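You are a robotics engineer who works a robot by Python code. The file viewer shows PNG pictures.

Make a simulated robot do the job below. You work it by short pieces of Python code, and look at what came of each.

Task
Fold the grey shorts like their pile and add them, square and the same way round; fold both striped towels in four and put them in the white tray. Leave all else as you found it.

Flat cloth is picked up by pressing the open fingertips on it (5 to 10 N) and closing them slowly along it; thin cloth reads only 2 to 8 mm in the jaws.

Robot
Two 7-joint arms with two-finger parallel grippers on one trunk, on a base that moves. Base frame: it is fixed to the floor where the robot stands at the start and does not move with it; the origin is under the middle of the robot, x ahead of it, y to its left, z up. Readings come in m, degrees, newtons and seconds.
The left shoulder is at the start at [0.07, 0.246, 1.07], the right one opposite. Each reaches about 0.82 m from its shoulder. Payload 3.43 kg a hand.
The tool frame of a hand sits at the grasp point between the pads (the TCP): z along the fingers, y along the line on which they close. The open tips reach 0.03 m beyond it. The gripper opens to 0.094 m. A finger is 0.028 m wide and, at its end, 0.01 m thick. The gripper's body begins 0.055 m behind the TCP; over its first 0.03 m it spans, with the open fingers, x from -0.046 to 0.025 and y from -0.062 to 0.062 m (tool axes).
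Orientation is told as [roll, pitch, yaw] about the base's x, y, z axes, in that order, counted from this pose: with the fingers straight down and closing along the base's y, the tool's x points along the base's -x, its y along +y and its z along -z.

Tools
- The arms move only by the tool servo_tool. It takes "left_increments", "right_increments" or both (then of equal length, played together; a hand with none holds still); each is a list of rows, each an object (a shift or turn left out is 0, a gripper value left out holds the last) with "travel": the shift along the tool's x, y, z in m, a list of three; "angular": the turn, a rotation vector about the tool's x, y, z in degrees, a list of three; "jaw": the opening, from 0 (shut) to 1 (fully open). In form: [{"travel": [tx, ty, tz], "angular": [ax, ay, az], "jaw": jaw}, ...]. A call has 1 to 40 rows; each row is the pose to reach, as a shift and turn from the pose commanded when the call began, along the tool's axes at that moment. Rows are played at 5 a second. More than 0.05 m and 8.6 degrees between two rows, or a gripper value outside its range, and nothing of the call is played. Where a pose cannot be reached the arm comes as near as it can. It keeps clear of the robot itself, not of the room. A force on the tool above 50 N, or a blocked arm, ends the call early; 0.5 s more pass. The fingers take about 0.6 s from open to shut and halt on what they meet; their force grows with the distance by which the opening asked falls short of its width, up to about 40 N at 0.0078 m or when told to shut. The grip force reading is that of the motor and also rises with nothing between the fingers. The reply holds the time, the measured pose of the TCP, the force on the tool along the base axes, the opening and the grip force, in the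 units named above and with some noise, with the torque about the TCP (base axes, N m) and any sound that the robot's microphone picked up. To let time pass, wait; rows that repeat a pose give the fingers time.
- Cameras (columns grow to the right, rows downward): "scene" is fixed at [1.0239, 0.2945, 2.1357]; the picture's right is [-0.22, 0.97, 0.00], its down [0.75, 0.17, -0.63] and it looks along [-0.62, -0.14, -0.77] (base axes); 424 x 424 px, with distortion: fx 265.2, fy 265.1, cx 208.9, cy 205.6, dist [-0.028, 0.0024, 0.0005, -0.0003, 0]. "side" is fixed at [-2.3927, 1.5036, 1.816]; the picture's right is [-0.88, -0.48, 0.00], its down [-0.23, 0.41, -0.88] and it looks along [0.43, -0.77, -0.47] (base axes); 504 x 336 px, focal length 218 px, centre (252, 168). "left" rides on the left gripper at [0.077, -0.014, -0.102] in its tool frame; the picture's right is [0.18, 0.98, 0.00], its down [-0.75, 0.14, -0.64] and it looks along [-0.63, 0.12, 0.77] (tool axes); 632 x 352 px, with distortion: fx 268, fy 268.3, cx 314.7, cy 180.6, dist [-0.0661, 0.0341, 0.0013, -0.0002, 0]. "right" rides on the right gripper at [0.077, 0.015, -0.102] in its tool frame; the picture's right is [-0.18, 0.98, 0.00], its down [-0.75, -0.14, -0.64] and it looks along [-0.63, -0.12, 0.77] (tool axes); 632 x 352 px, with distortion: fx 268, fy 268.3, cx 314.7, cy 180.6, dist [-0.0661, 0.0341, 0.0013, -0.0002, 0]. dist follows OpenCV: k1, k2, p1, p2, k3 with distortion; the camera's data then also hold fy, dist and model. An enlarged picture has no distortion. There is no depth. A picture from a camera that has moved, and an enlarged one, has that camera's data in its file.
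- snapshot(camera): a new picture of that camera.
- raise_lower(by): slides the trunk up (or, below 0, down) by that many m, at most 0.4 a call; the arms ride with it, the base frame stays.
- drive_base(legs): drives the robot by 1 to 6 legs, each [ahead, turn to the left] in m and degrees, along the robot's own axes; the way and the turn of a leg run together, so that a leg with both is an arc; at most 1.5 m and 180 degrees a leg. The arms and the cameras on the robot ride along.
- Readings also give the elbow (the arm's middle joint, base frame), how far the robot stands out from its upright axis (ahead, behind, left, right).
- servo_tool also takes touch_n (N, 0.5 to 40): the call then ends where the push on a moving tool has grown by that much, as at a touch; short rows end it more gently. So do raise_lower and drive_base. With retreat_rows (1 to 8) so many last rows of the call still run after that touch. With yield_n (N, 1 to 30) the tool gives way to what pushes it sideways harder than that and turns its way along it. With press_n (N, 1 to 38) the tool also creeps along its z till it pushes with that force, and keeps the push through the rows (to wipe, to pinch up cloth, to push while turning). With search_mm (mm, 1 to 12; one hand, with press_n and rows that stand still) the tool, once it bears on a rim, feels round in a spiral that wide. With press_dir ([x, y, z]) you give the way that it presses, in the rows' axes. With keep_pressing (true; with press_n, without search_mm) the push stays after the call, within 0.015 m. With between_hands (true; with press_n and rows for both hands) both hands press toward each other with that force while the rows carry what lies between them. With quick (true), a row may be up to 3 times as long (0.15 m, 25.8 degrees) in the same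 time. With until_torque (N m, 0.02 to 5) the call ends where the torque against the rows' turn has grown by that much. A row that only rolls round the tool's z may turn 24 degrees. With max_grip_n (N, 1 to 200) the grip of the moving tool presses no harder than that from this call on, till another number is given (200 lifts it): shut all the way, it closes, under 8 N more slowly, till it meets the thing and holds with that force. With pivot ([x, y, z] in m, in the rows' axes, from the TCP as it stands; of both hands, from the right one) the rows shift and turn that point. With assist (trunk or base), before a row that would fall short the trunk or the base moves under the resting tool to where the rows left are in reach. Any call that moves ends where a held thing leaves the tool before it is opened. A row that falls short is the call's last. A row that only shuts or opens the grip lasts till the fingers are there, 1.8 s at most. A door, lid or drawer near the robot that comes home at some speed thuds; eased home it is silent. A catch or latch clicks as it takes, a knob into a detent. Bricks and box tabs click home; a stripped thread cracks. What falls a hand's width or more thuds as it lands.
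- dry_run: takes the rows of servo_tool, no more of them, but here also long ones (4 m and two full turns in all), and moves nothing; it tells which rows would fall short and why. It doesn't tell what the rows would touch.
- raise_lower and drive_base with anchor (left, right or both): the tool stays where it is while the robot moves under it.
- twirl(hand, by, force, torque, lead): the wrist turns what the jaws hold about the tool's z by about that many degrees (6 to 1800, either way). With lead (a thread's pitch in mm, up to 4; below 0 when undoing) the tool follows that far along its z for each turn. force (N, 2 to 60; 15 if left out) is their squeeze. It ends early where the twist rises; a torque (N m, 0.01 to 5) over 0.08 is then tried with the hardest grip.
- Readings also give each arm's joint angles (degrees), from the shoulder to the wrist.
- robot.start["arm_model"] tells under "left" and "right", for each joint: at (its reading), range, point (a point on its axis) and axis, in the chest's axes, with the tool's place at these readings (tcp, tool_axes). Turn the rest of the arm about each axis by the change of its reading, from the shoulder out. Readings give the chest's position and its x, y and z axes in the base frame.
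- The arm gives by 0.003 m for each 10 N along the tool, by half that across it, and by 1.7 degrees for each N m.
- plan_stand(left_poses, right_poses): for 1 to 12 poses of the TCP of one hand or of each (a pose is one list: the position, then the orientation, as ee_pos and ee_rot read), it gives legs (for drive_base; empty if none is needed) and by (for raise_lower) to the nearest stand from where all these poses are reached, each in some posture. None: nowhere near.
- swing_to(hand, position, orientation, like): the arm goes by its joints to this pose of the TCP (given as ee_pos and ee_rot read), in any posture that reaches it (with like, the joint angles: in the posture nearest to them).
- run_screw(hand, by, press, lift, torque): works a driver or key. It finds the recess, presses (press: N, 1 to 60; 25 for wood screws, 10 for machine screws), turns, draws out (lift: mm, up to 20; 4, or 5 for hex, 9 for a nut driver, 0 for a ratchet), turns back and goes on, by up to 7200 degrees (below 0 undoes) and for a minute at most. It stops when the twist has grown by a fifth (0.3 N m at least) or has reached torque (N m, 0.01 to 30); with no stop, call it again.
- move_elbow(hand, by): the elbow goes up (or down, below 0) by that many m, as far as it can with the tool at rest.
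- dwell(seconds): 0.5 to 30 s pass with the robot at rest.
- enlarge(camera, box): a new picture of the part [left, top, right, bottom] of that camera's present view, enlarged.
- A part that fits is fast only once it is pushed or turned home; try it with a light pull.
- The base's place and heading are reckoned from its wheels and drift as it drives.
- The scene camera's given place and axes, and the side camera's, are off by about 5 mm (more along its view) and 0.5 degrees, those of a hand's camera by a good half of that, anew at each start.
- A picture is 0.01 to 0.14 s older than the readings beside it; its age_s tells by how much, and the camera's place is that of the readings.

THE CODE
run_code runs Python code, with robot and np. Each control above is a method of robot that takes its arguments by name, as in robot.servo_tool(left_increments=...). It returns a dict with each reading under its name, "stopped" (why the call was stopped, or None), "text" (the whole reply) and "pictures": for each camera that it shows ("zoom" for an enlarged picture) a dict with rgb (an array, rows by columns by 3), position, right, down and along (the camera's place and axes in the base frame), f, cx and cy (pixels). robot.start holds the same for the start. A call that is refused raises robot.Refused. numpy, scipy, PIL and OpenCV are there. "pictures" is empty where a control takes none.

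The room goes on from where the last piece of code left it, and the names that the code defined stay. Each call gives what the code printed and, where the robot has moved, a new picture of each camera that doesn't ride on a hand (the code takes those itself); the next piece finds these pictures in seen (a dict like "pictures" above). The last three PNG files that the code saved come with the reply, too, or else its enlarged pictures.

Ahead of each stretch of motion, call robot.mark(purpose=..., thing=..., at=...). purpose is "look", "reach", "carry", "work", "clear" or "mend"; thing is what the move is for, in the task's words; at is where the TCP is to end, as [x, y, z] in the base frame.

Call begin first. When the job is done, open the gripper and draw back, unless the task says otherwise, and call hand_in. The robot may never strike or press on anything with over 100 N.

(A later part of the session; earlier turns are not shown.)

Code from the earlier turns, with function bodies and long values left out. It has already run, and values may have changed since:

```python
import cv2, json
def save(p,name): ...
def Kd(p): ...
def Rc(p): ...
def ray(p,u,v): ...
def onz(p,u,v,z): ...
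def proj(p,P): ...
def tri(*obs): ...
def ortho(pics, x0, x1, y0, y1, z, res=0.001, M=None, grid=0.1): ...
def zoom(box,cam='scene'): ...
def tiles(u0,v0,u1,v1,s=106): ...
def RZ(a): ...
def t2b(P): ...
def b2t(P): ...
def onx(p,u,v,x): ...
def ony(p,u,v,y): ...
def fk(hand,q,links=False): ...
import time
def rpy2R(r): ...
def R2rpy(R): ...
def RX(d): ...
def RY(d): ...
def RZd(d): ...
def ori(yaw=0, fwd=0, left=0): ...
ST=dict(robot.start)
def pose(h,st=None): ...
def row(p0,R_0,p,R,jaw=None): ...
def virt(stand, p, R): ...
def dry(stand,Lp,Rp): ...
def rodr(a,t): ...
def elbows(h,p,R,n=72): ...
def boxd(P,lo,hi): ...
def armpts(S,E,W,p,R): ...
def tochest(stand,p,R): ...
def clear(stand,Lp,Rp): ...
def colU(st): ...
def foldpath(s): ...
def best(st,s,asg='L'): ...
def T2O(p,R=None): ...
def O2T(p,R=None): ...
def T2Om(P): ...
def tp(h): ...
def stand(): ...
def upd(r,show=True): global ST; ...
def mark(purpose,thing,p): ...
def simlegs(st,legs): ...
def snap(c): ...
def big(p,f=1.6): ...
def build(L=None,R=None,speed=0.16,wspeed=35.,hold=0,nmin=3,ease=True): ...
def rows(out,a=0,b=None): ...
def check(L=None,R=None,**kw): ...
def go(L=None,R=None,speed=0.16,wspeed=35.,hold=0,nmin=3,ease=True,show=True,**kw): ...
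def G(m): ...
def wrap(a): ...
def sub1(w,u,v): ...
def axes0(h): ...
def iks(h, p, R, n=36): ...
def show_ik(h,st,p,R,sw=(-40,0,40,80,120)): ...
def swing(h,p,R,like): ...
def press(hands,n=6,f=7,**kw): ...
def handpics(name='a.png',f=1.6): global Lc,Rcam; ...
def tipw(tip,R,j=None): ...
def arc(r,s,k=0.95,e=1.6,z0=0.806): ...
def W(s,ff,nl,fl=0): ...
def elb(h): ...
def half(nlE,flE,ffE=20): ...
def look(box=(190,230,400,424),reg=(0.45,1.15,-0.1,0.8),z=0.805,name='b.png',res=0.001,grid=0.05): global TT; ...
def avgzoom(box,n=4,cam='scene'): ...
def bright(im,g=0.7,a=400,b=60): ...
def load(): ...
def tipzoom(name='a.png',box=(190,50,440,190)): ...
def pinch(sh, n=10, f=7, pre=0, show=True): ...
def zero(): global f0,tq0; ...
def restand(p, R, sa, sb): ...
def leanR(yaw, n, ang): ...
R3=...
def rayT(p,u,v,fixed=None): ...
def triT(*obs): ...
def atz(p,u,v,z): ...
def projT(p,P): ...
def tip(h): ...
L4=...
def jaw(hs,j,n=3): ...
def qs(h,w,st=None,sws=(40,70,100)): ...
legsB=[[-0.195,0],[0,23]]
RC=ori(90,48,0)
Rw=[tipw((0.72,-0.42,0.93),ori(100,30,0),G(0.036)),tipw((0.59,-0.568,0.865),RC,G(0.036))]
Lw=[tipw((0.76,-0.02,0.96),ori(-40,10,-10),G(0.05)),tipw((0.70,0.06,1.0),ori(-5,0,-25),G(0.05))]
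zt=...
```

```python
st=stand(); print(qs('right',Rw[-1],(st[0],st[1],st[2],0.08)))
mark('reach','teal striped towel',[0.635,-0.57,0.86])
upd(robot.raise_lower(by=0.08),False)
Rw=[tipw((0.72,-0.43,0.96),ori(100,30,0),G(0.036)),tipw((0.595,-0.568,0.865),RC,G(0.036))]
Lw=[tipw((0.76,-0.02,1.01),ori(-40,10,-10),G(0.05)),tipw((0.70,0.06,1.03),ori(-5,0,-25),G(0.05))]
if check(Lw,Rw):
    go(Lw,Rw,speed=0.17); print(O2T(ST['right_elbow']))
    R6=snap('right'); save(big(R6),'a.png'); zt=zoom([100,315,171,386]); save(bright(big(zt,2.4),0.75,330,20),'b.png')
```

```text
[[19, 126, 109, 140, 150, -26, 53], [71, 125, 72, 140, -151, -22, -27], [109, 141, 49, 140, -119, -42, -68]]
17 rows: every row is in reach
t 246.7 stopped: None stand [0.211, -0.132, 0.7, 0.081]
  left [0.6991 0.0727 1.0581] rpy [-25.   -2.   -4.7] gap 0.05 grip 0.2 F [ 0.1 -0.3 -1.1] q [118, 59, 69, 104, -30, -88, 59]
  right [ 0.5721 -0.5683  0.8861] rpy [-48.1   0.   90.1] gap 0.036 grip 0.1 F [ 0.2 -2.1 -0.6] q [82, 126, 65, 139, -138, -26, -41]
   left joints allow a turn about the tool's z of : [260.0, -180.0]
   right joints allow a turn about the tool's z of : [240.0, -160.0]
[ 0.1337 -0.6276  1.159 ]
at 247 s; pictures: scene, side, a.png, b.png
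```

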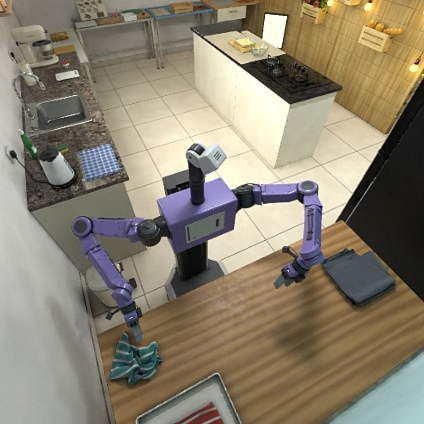

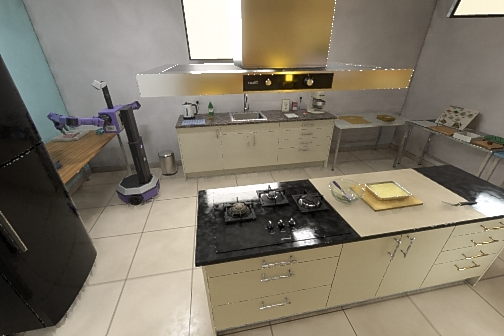

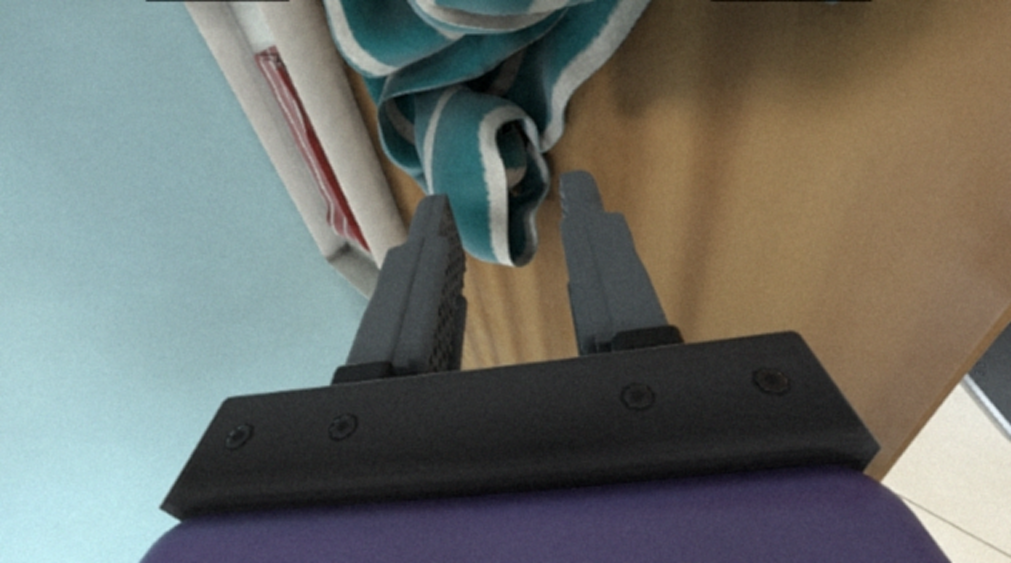

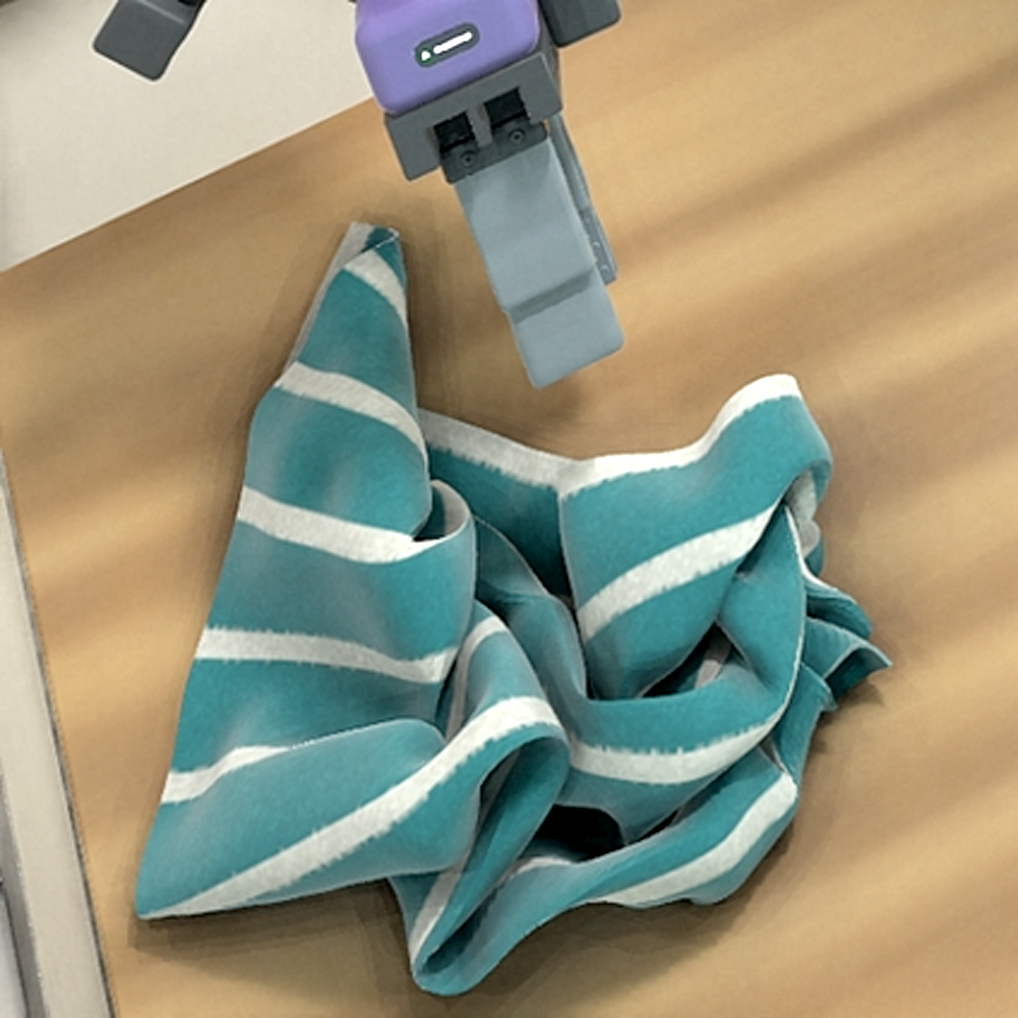

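```python
zr6=avgzoom([220,20,420,180],4,'right'); save(bright(big(zr6,1.8),0.75,350,20),'a.png')
zl7=snap('left'); save(big(zl7),'b.png')
zd=avgzoom([62,122,112,156],4,'side'); save(bright(big(zd,2),0.75,350,20),'c.png')
```

```text
at 247 s; pictures: a.png, b.png, c.png
```

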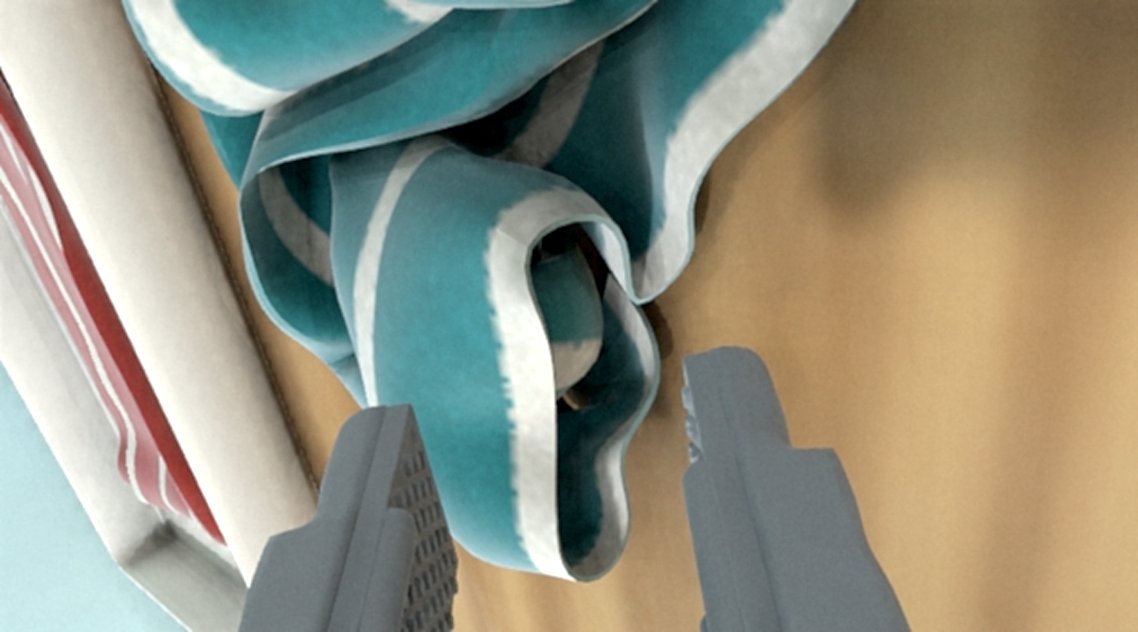

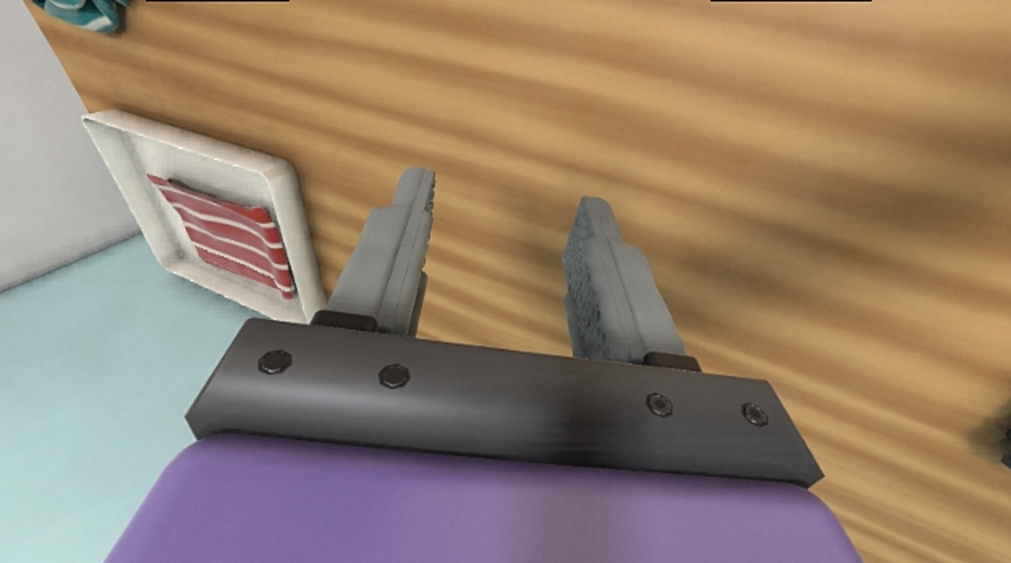

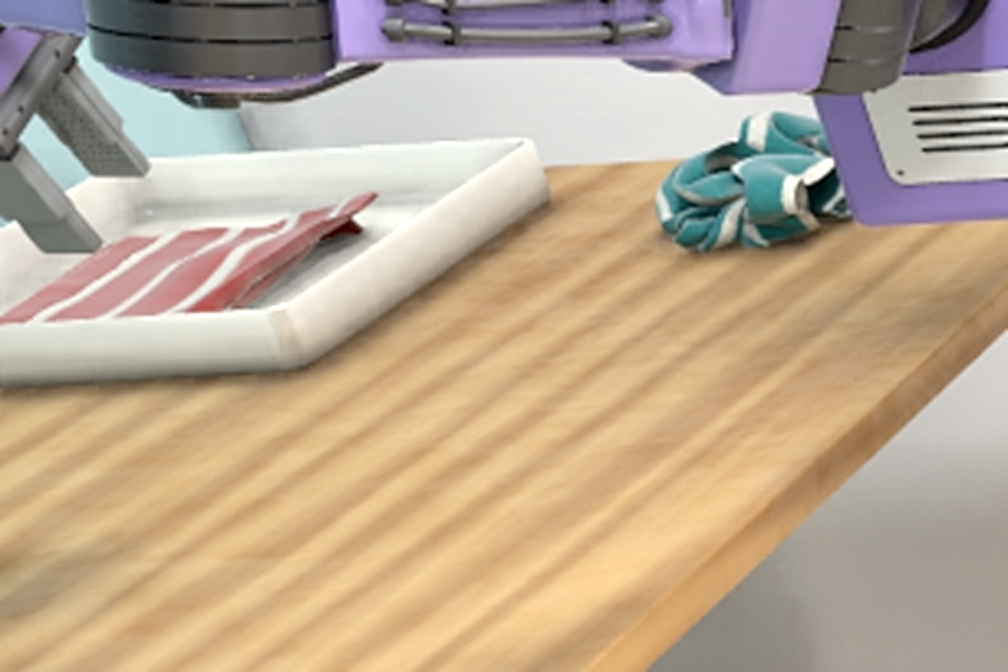

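```python
Rw=[tipw((0.555,-0.59,0.885),ori(45,25,0),G(0.04)),tipw((0.525,-0.636,0.865),ori(-18),G(0.045))]
if check(None,Rw,wspeed=42):
    mark('reach','teal striped towel',[0.525,-0.636,0.83]); go(None,Rw,speed=0.15,wspeed=42); print(O2T(ST['right_elbow']))
    R7=snap('right'); zr7=avgzoom([210,40,440,190],3,'right'); save(bright(big(zr7,1.8),0.75,350,20),'a.png'); save(ortho([R7],0.44,0.66,-0.74,-0.54,0.803,0.0003,T2Om,0.02),'b.png')
```

```text
17 rows: every row is in reach
t 250.6 stopped: None stand [0.211, -0.132, 0.7, 0.081]
  left [0.6993 0.0726 1.0582] rpy [-25.   -2.   -4.7] gap 0.05 grip 0.0 F [-0.8 -0.1 -0.6] q [118, 59, 69, 104, -30, -88, 59]
  right [ 0.5258 -0.6361  0.895 ] rpy [ -0.1   0.2 -18. ] gap 0.044 grip 0.0 F [-0.7  0.1  1.4] q [65, 113, 98, 121, -65, -85, 51]
   right joints allow a turn about the tool's z of : [120.0, -230.0]
[ 0.2083 -0.6548  1.192 ]
at 251 s; pictures: scene, side, a.png, b.png
```

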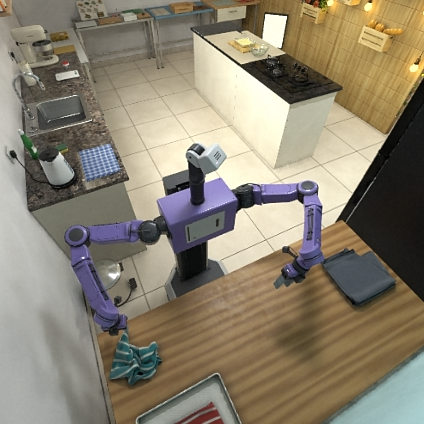

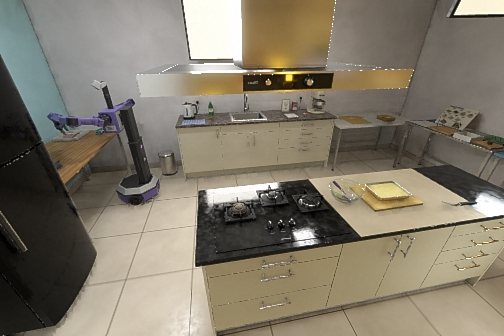

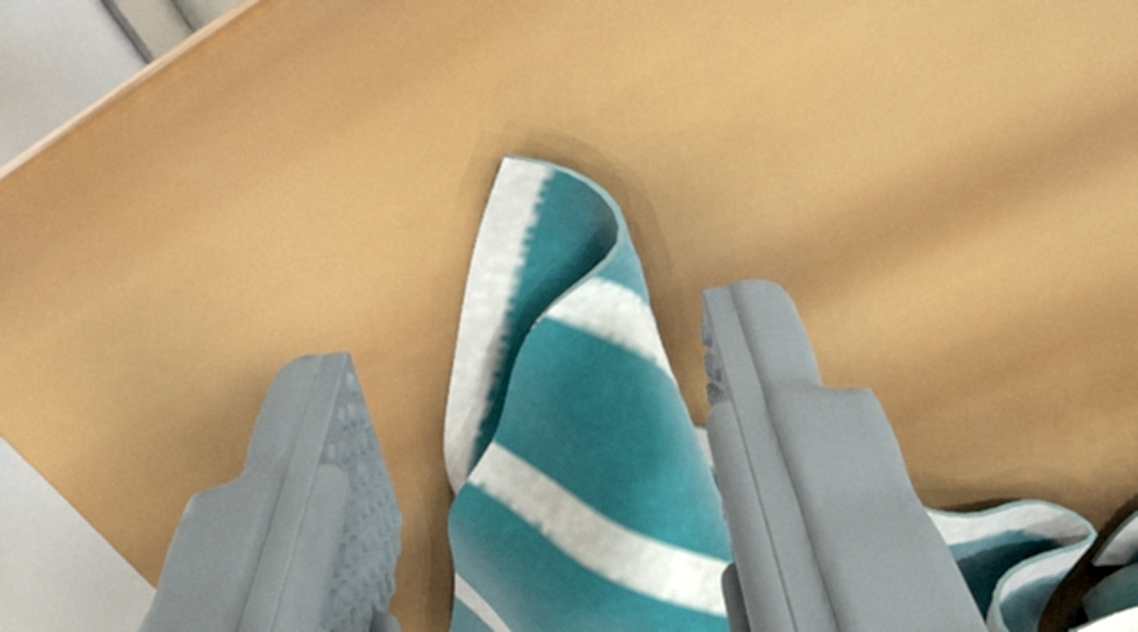

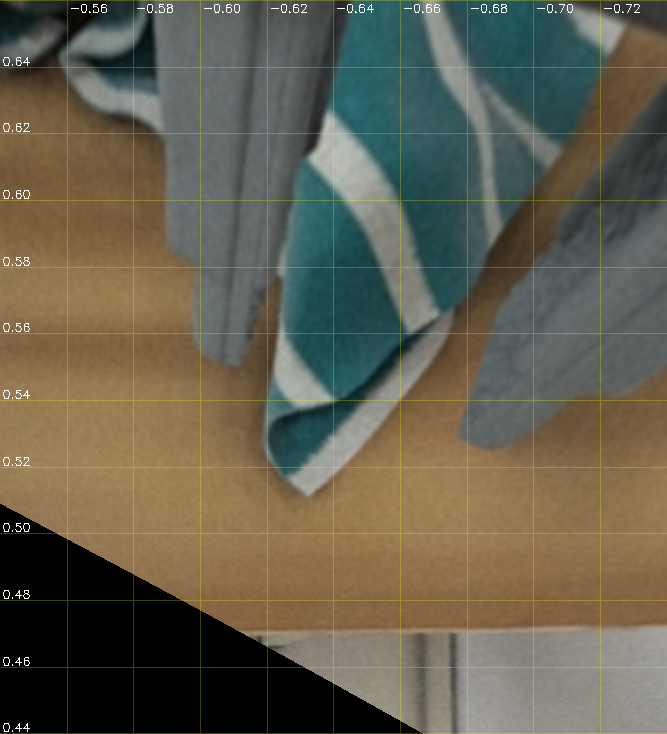

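```python
zero()
go(None,[tipw((0.5225,-0.635,0.8035),ori(-18))],speed=0.07,show=False)
press(['right'],6,6); load()
pinch({'right':(0,0,0)},n=8,f=6); load()
save(bright(big(zoom((190,30,440,180),'right'),1.6),0.75,330,20),'a.png')
```

```text
t 253.9 stopped: None stand [0.211, -0.132, 0.7, 0.081]
  left [0.6987 0.073  1.0581] rpy [-25.   -2.1  -4.7] gap 0.05 grip 0.1 F [-0.5 -0.3 -0.3] q [118, 59, 69, 104, -30, -88, 59]
  right [ 0.5228 -0.6346  0.8297] rpy [  0.   0. -18.] gap 0.044 grip 0.1 F [-0.9 -0.2  6.9] q [63, 108, 88, 117, -75, -73, 49]
   left_mean force : [-0.68, -0.38, -0.45]
   right_mean force : [-0.11, -0.55, 3.29]
   right joints allow a turn about the tool's z of : [120.0, -220.0]
left dF [ 0.3735 -0.1747  0.3   ] dT [-0.0199  0.0548 -0.04  ] tip [0.6987 0.0603 1.0309]
right dF [-0.1892 -0.2328  5.5   ] dT [0.0039 0.0999 0.02  ] tip [ 0.5228 -0.6346  0.7997]
t 261.9 stopped: None stand [0.211, -0.132, 0.7, 0.081]
  left [0.6988 0.0731 1.0583] rpy [-25.   -2.1  -4.7] gap 0.05 grip 0.1 F [-0.7  0.1 -0.2] q [118, 59, 69, 104, -30, -88, 59]
  right [ 0.5222 -0.6343  0.8297] rpy [ -0.1   0.  -18.1] gap 0.0066 grip 7.6 F [-0.2 -0.6  6.2] q [63, 108, 88, 117, -75, -73, 49]
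   left_mean force : [-0.35, -0.58, -0.34]
   right_mean force : [0.0, -0.28, 6.19]
   right joints allow a turn about the tool's z of : [120.0, -220.0]
left dF [0.1892 0.2328 0.4   ] dT [-0.031   0.0252 -0.01  ] tip [0.6988 0.0604 1.0311]
right dF [ 0.4947 -0.6597  4.8   ] dT [ 0.0199  0.1513 -0.01  ] tip [ 0.5222 -0.6343  0.7997]
at 262 s; pictures: scene, side, a.png
```

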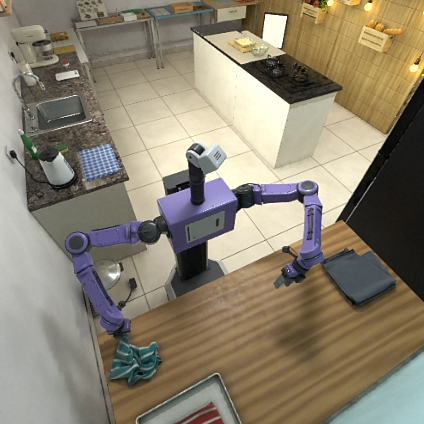

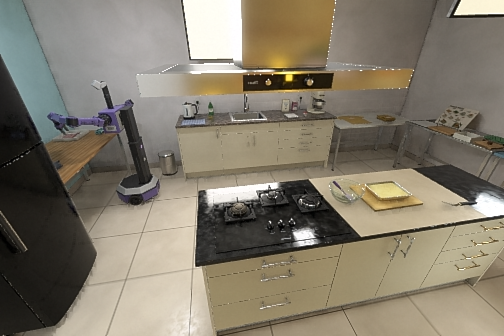

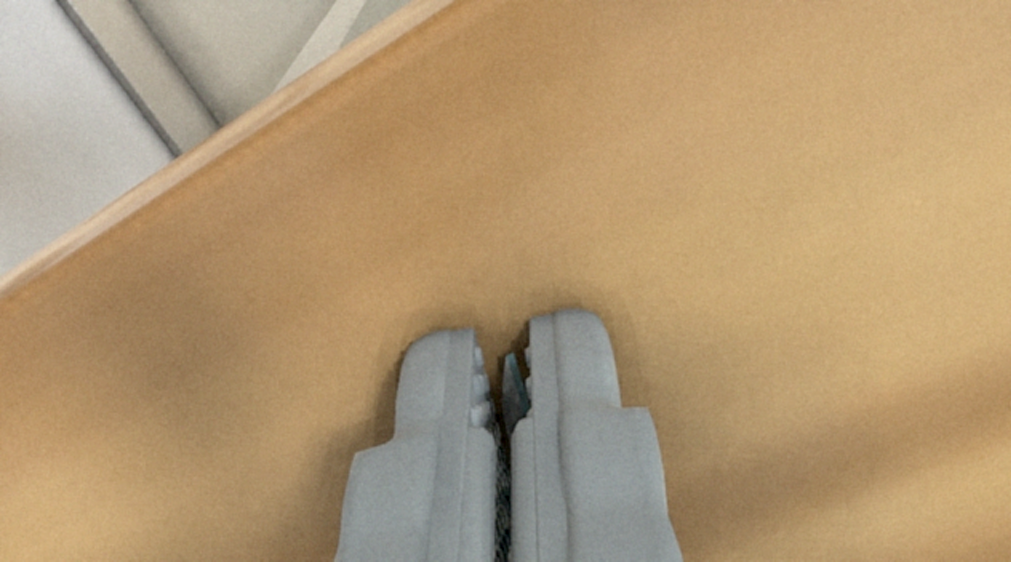

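```python
Rw=[tipw((0.535,-0.635,0.86),ori(-15)),tipw((0.58,-0.58,1.02),ori(10,0,3)),tipw((0.61,-0.40,1.23),ori(50,0,8)),tipw((0.61,-0.19,1.385),ori(88,0,12))]
Lw=[((0.70,0.075,1.06),ori(3,0,-30),G(0.05)),((0.69,0.08,1.06),ori(25,0,-42),G(0.05)),((0.675,0.09,1.06),ori(55,0,-60),G(0.05)),((0.66,0.10,1.06),ori(88,0,-80),G(0.05))]
if check(Lw,Rw,speed=0.16):
    mark('work','teal striped towel',Rw[-1][0]); go(Lw,Rw,speed=0.16); handpics()
    zs=zoom([188,238,268,318]); save(bright(big(zs,2.4),0.7,360,20),'b.png'); zd=zoom([55,80,110,150],'side'); save(big(zd,2),'c.png')
```

```text
27 rows: every row is in reach
t 270.9 stopped: None stand [0.211, -0.132, 0.7, 0.081]
  left [0.6605 0.0996 1.0598] rpy [-11.2  79.9  78.8] gap 0.05 grip 0.1 F [-0.8 -1.1 -1.7] q [109, 80, 59, 106, 16, -75, 100]
  right [ 0.6076 -0.1977  1.4138] rpy [  0.3 -11.9  88. ] gap 0.0064 grip 7.1 F [ 0.2 -2.3 -2.8] q [149, 18, 81, 59, 30, -153, 34]
   left joints allow a turn about the tool's z of : [280.0, -70.0]
   right joints allow a turn about the tool's z of : [170.0, -220.0]
at 272 s; pictures: scene, side, a.png, b.png, c.png
```

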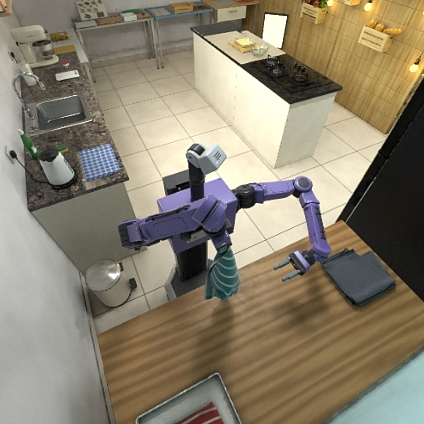

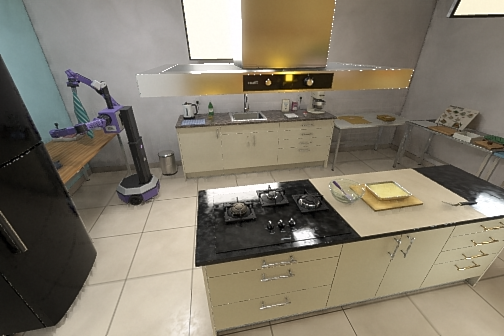

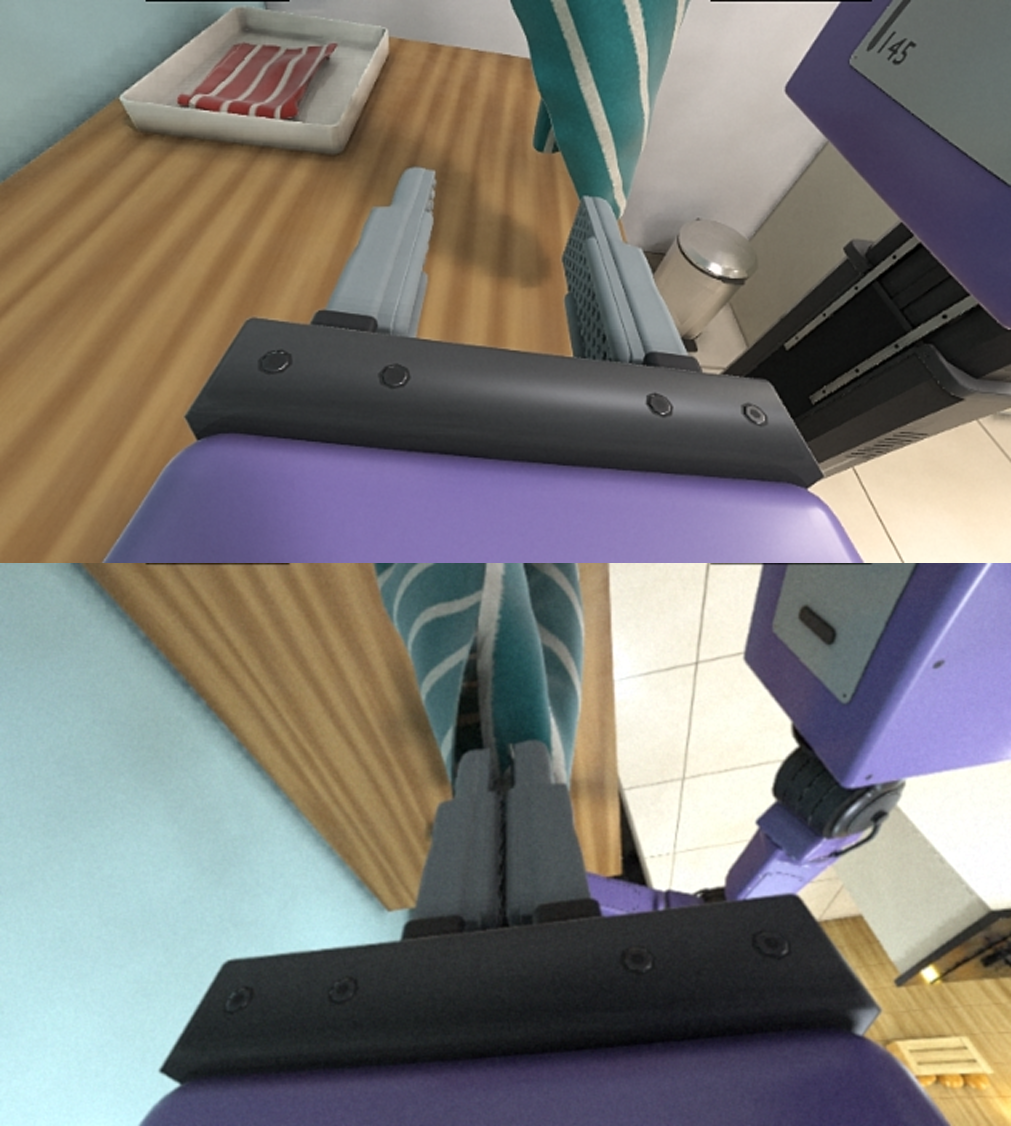

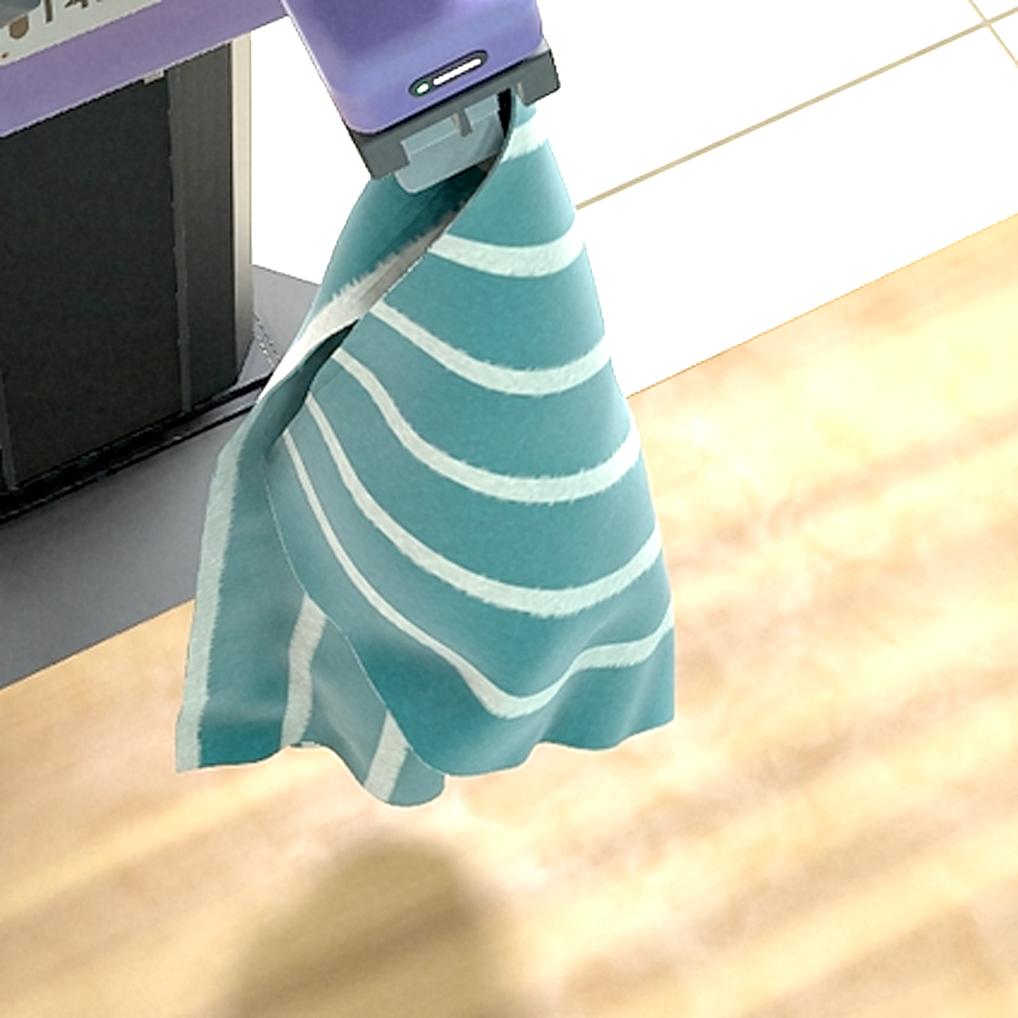

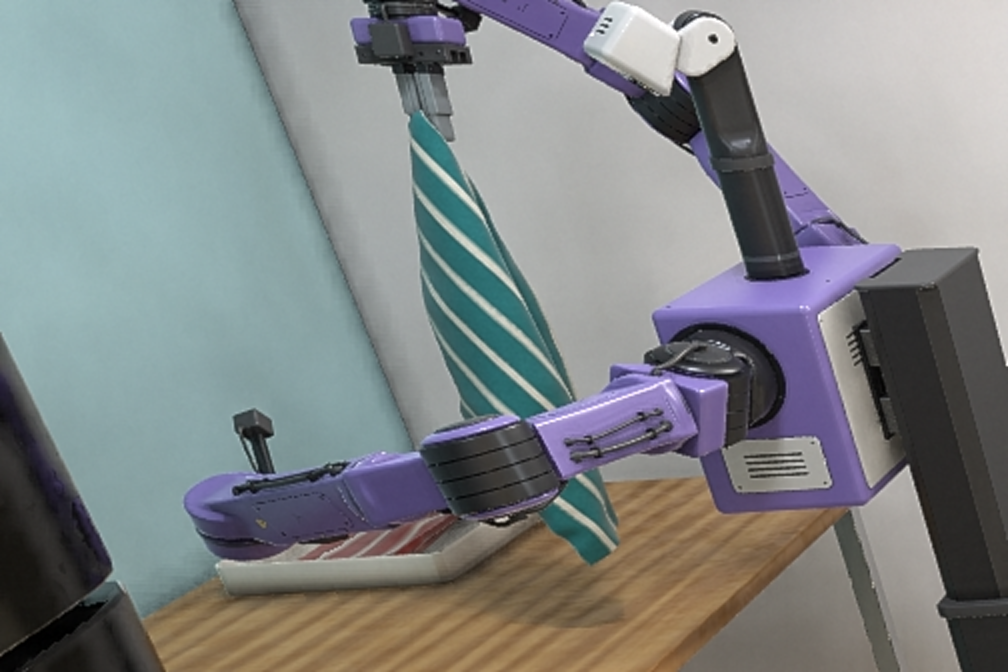

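```python
C0=atz(zs,178/2.4,770/2.4,0.95); print(C0,np.linalg.norm(C0-tip('right')),tip('right'))
Rw=[tipw((0.612,-0.195,1.385),ori(145,0,17)),tipw((0.615,-0.20,1.385),ori(205,0,22)),tipw((0.62,-0.205,1.385),ori(265,0,26))]
RD=RZd(-15)@ori(90,0,-80)
Lw=[((0.67,0.085,1.04),RZd(-5)@ori(90,0,-80)),((0.68,0.06,1.015),RZd(-10)@ori(90,0,-80)),((0.69,0.035,0.99),RD,G(0.055))]
if check(Lw,Rw,wspeed=42):
    mark('work','teal striped towel',Rw[-1][0]); go(Lw,Rw,wspeed=42,hold=2)
    zl=snap('left'); zs=zoom([188,243,268,323]); save(big(zl),'a.png'); save(bright(big(zs,2.4),0.7,360,20),'b.png')
```

```text
[ 0.5797 -0.2556  0.95  ] 0.44002649881616684 [ 0.6076 -0.1915  1.3844]
24 rows: every row is in reach
t 280.5 stopped: None stand [0.211, -0.132, 0.7, 0.081]
  left [0.6902 0.0354 0.9895] rpy [ 0.3 80.1 75.5] gap 0.054 grip 0.1 F [-0.9 -1.2 -1.9] q [96, 56, 62, 88, 26, -86, 93]
  right [ 0.6202 -0.218   1.4124] rpy [ -2.3  26.1 -95.6] gap 0.0064 grip 7.1 F [-0.5 -1.5 -1.1] q [130, 27, 110, 67, 11, -147, -138]
   left_mean force : [-0.08, -1.52, -1.61]
   right_mean force : [1.53, -1.58, -2.09]
   left joints allow a turn about the tool's z of : [300.0, -90.0]
   right joints allow a turn about the tool's z of : [350.0, -50.0]
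at 281 s; pictures: scene, side, a.png, b.png
```

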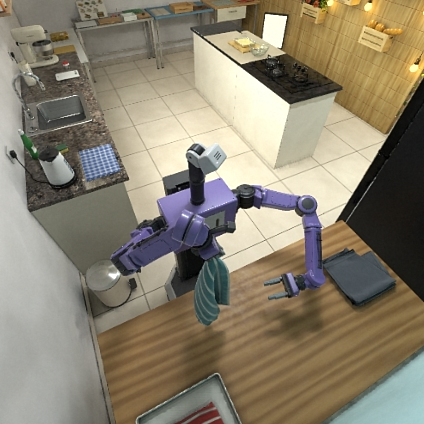

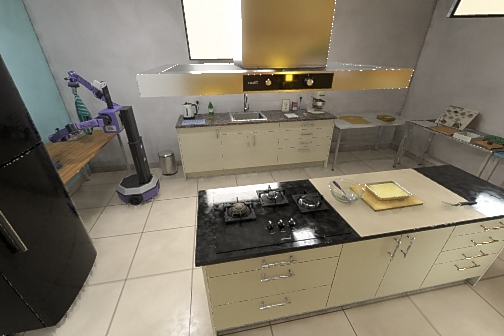

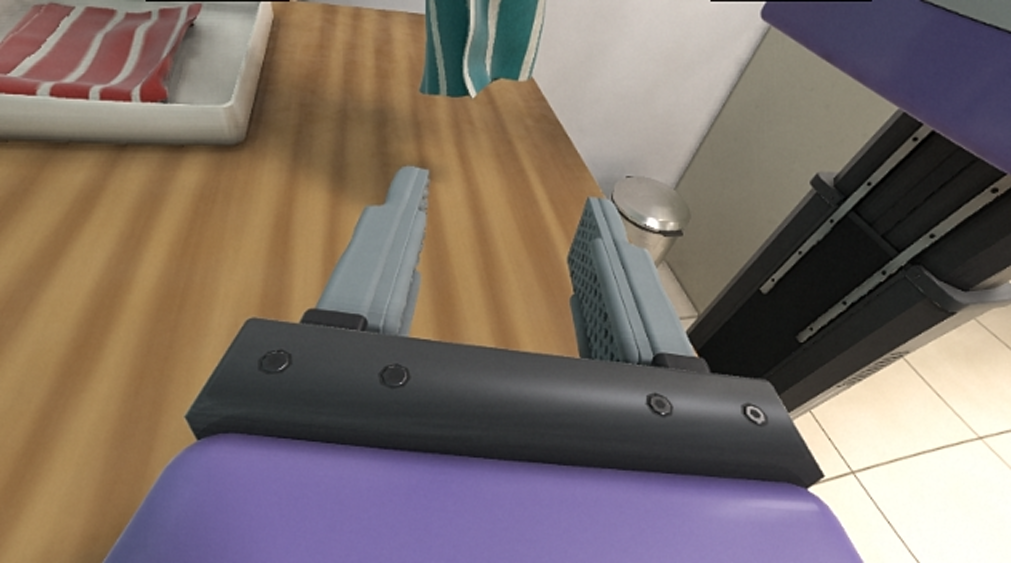

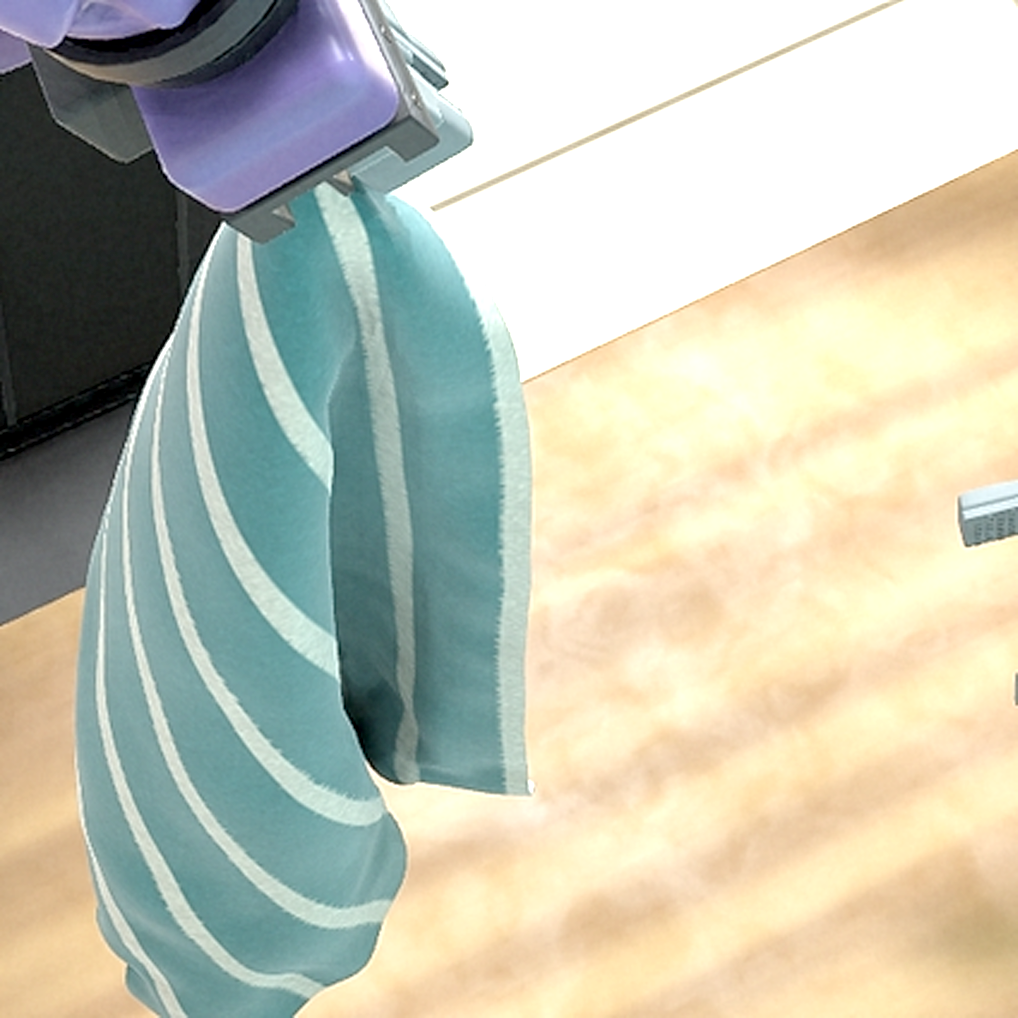

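```python
time.sleep(2.5)
zl=zoom([230,0,390,90],'left'); zs=zoom([188,255,259,326]); save(big(zl,1.6),'a.png'); save(bright(big(zs,2),0.7,360,20),'b.png')
```

```text
at 284 s; pictures: a.png, b.png
```

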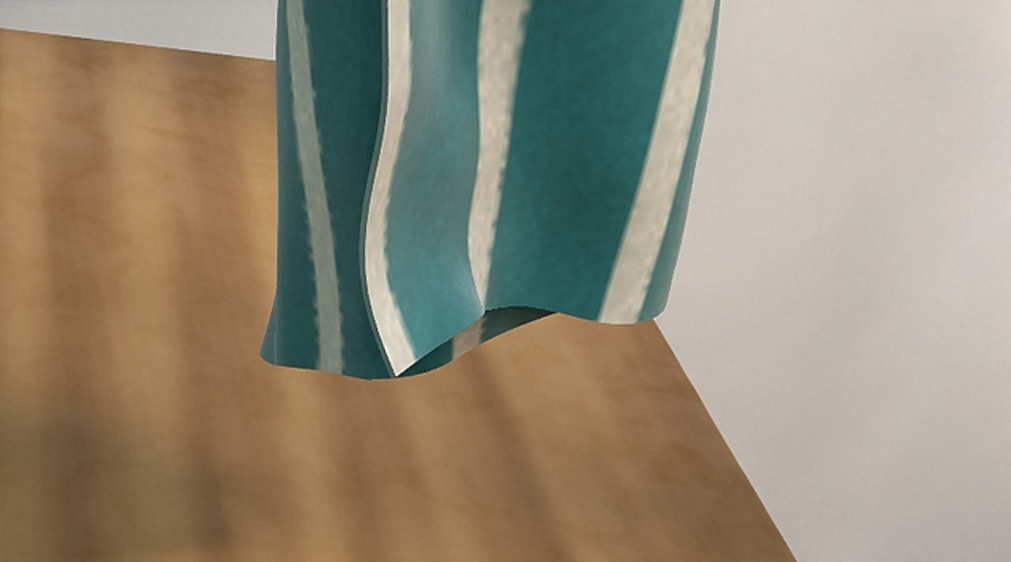

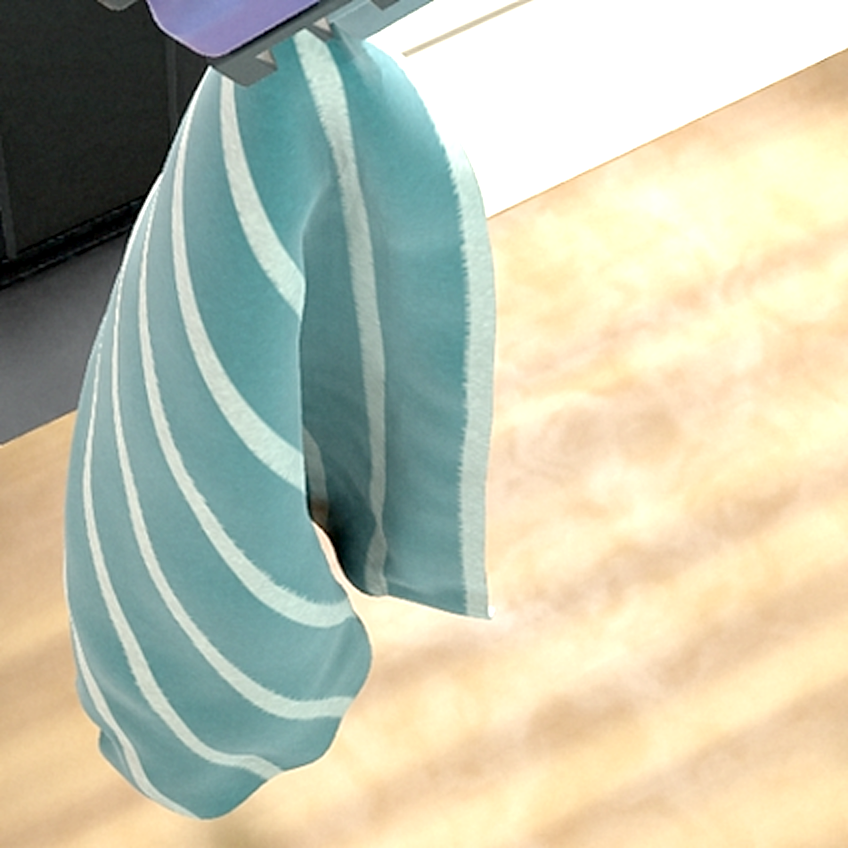

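```python
D,e=triT((zl,397/1.6,376/1.6),(zs,491/2,618/2)); print('D',D,e,np.linalg.norm(D-tip('right')),tip('right'))
E1,e=triT((zl,484/1.6,312/1.6),(zs,378/2,596/2)); print('stripe2 end',E1,e)
print('edge above',triT((zl,362/1.6,255/1.6),(zs,486/2,560/2)))
```

```text
D [ 0.6632 -0.1619  0.9447] [0.001 0.001] 0.44494370103452 [ 0.6203 -0.2048  1.3855]
stripe2 end [ 0.6381 -0.1958  0.9423] [0.0003 0.0003]
edge above (array([ 0.6615, -0.1599,  0.9687]), array([0.0098, 0.0098]))
at 284 s; pictures: none, as the robot has not moved
```

```python
RD=RZd(-28)@ori(90,0,-82); fd=RD[:,2]; tgt=np.array([0.649,-0.186,0.961])
Lw=[tipw(tgt-0.085*fd,RD,G(0.05)),tipw(tgt,RD,G(0.044))]
if check(Lw,None,speed=0.1):
    mark('reach','teal striped towel',tgt); go(Lw,None,speed=0.1)
    L4=snap('left'); save(big(L4),'a.png'); zs=zoom([188,255,259,326]); save(bright(big(zs,2),0.7,360,20),'b.png')
```

```text
13 rows: every row is in reach
t 289.7 stopped: None stand [0.211, -0.132, 0.7, 0.081]
  left [ 0.6624 -0.1596  0.9646] rpy [-1.1 81.6 60.6] gap 0.044 grip 0.0 F [-0.7 -1.2 -2. ] q [89, 27, 65, 81, 27, -76, 87]
  right [ 0.6198 -0.2181  1.4122] rpy [ -2.3  26.1 -95.7] gap 0.0064 grip 7.2 F [ 0.3 -2.2 -2.3] q [130, 27, 110, 67, 11, -147, -138]
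   left joints allow a turn about the tool's z of : [310.0, -100.0]
at 290 s; pictures: scene, side, a.png, b.png
```

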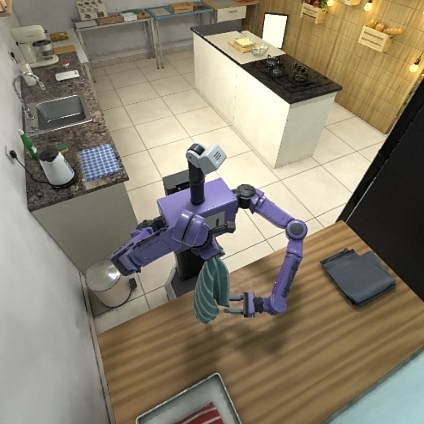

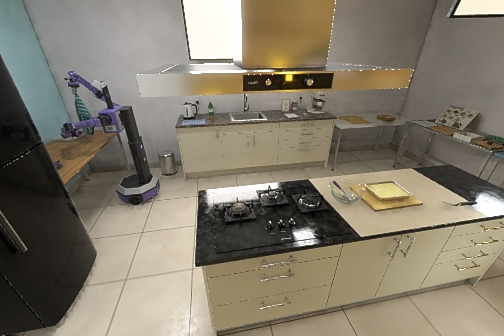

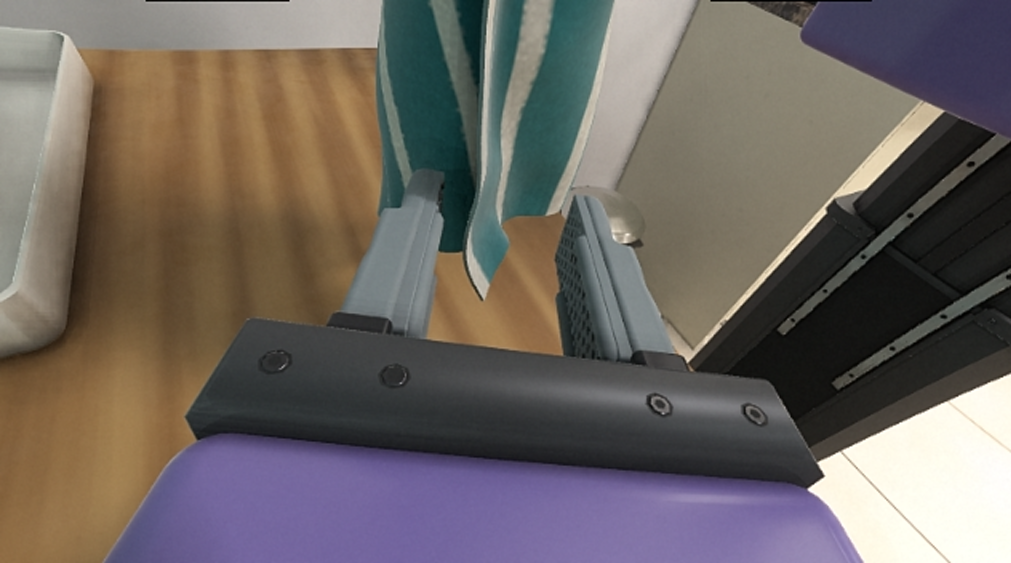

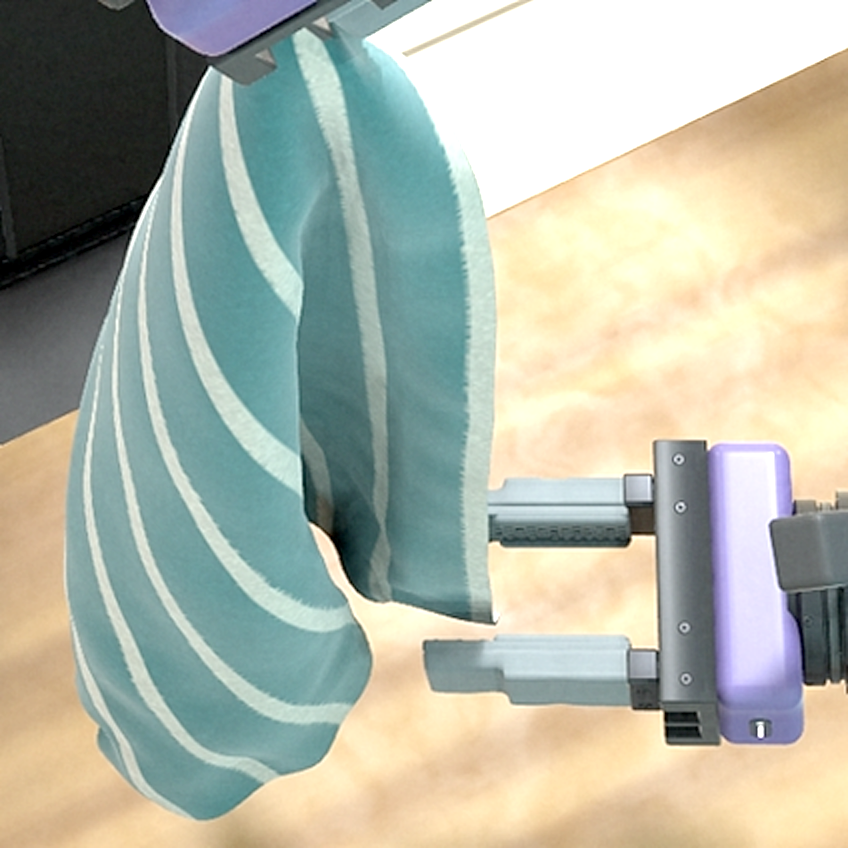

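```python
D,e=triT((L4,483/1.6,300/1.6),(zs,497/2,623/2)); p,R=tp('left'); loc=R.T@(D-p); print(D,e,'tool',loc)
jaw(['left'],0)
Lw=[];Rw=[]
for a,half_,yaw,rl,ll,ly,fw,rz in [(0.17,0.203,240,24,-76,88,0,-20),(0.4,0.193,200,18,-60,85,5,-10),(0.7,0.2,148,10,-40,80,12,0),(1.0,0.213,100,0,-20,76,18,0)]:
    th=np.radians(90*a); c=np.array([0.635,-0.195,1.173])*(1-a)+np.array([0.79,-0.055,1.17])*a
    d=np.array([0.015*(1-a)+0.04*np.sin(np.pi*a),half_*np.sin(th),-half_*np.cos(th)])
    Lw.append(tipw(c+d,RZd(rz)@ori(ly,fw,ll))); Rw.append(tipw(c-d,ori(yaw,fw,rl)))
if ST['left_finger_gap']>0.001 and check(Lw,Rw,speed=0.18,wspeed=38):
    mark('work','teal striped towel',Lw[-1][0]); go(Lw,Rw,speed=0.18,wspeed=38); handpics(); save(big(zoom([170,230,350,400]),2),'b.png'); save(big(zoom([30,80,120,160],'side'),2),'c.png')
```

```text
[ 0.6669 -0.1617  0.95  ] [0.0014 0.0014] tool [-0.0145 -0.0049  0.0019]
t 294.0 stopped: None stand [0.211, -0.132, 0.7, 0.081]
  left [ 0.6626 -0.1596  0.9643] rpy [-1.  81.6 60.6] gap 0.002 grip 40.0 F [-0.8 -1.1 -1.5] q [89, 27, 65, 81, 27, -76, 87]
  right [ 0.6199 -0.218   1.4122] rpy [ -2.3  26.1 -95.7] gap 0.0064 grip 6.9 F [ 0.4 -2.4 -2.3] q [130, 27, 110, 67, 11, -147, -138]
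   left_mean force : [0.1, -1.5, -1.67]
   right_mean force : [1.55, -1.34, -2.36]
   left joints allow a turn about the tool's z of : [310.0, -100.0]
24 rows: every row is in reach
t 299.5 stopped: None stand [0.211, -0.132, 0.7, 0.081]
  left [0.7796 0.1683 1.1962] rpy [-21.8  15.1  76.7] gap 0.002 grip 39.9 F [ 0.9 -0.6 -0.7] q [150, 46, 38, 83, -16, -84, 121]
  right [ 0.7811 -0.2676  1.1986] rpy [-17.6   3.1  99.9] gap 0.0064 grip 6.9 F [-0.1 -2.  -1.8] q [139, 28, 59, 83, -32, -96, -26]
   left joints allow a turn about the tool's z of : [320.0, -90.0]
   right joints allow a turn about the tool's z of : [250.0, -190.0]
at 301 s; pictures: scene, side, a.png, b.png, c.png
```

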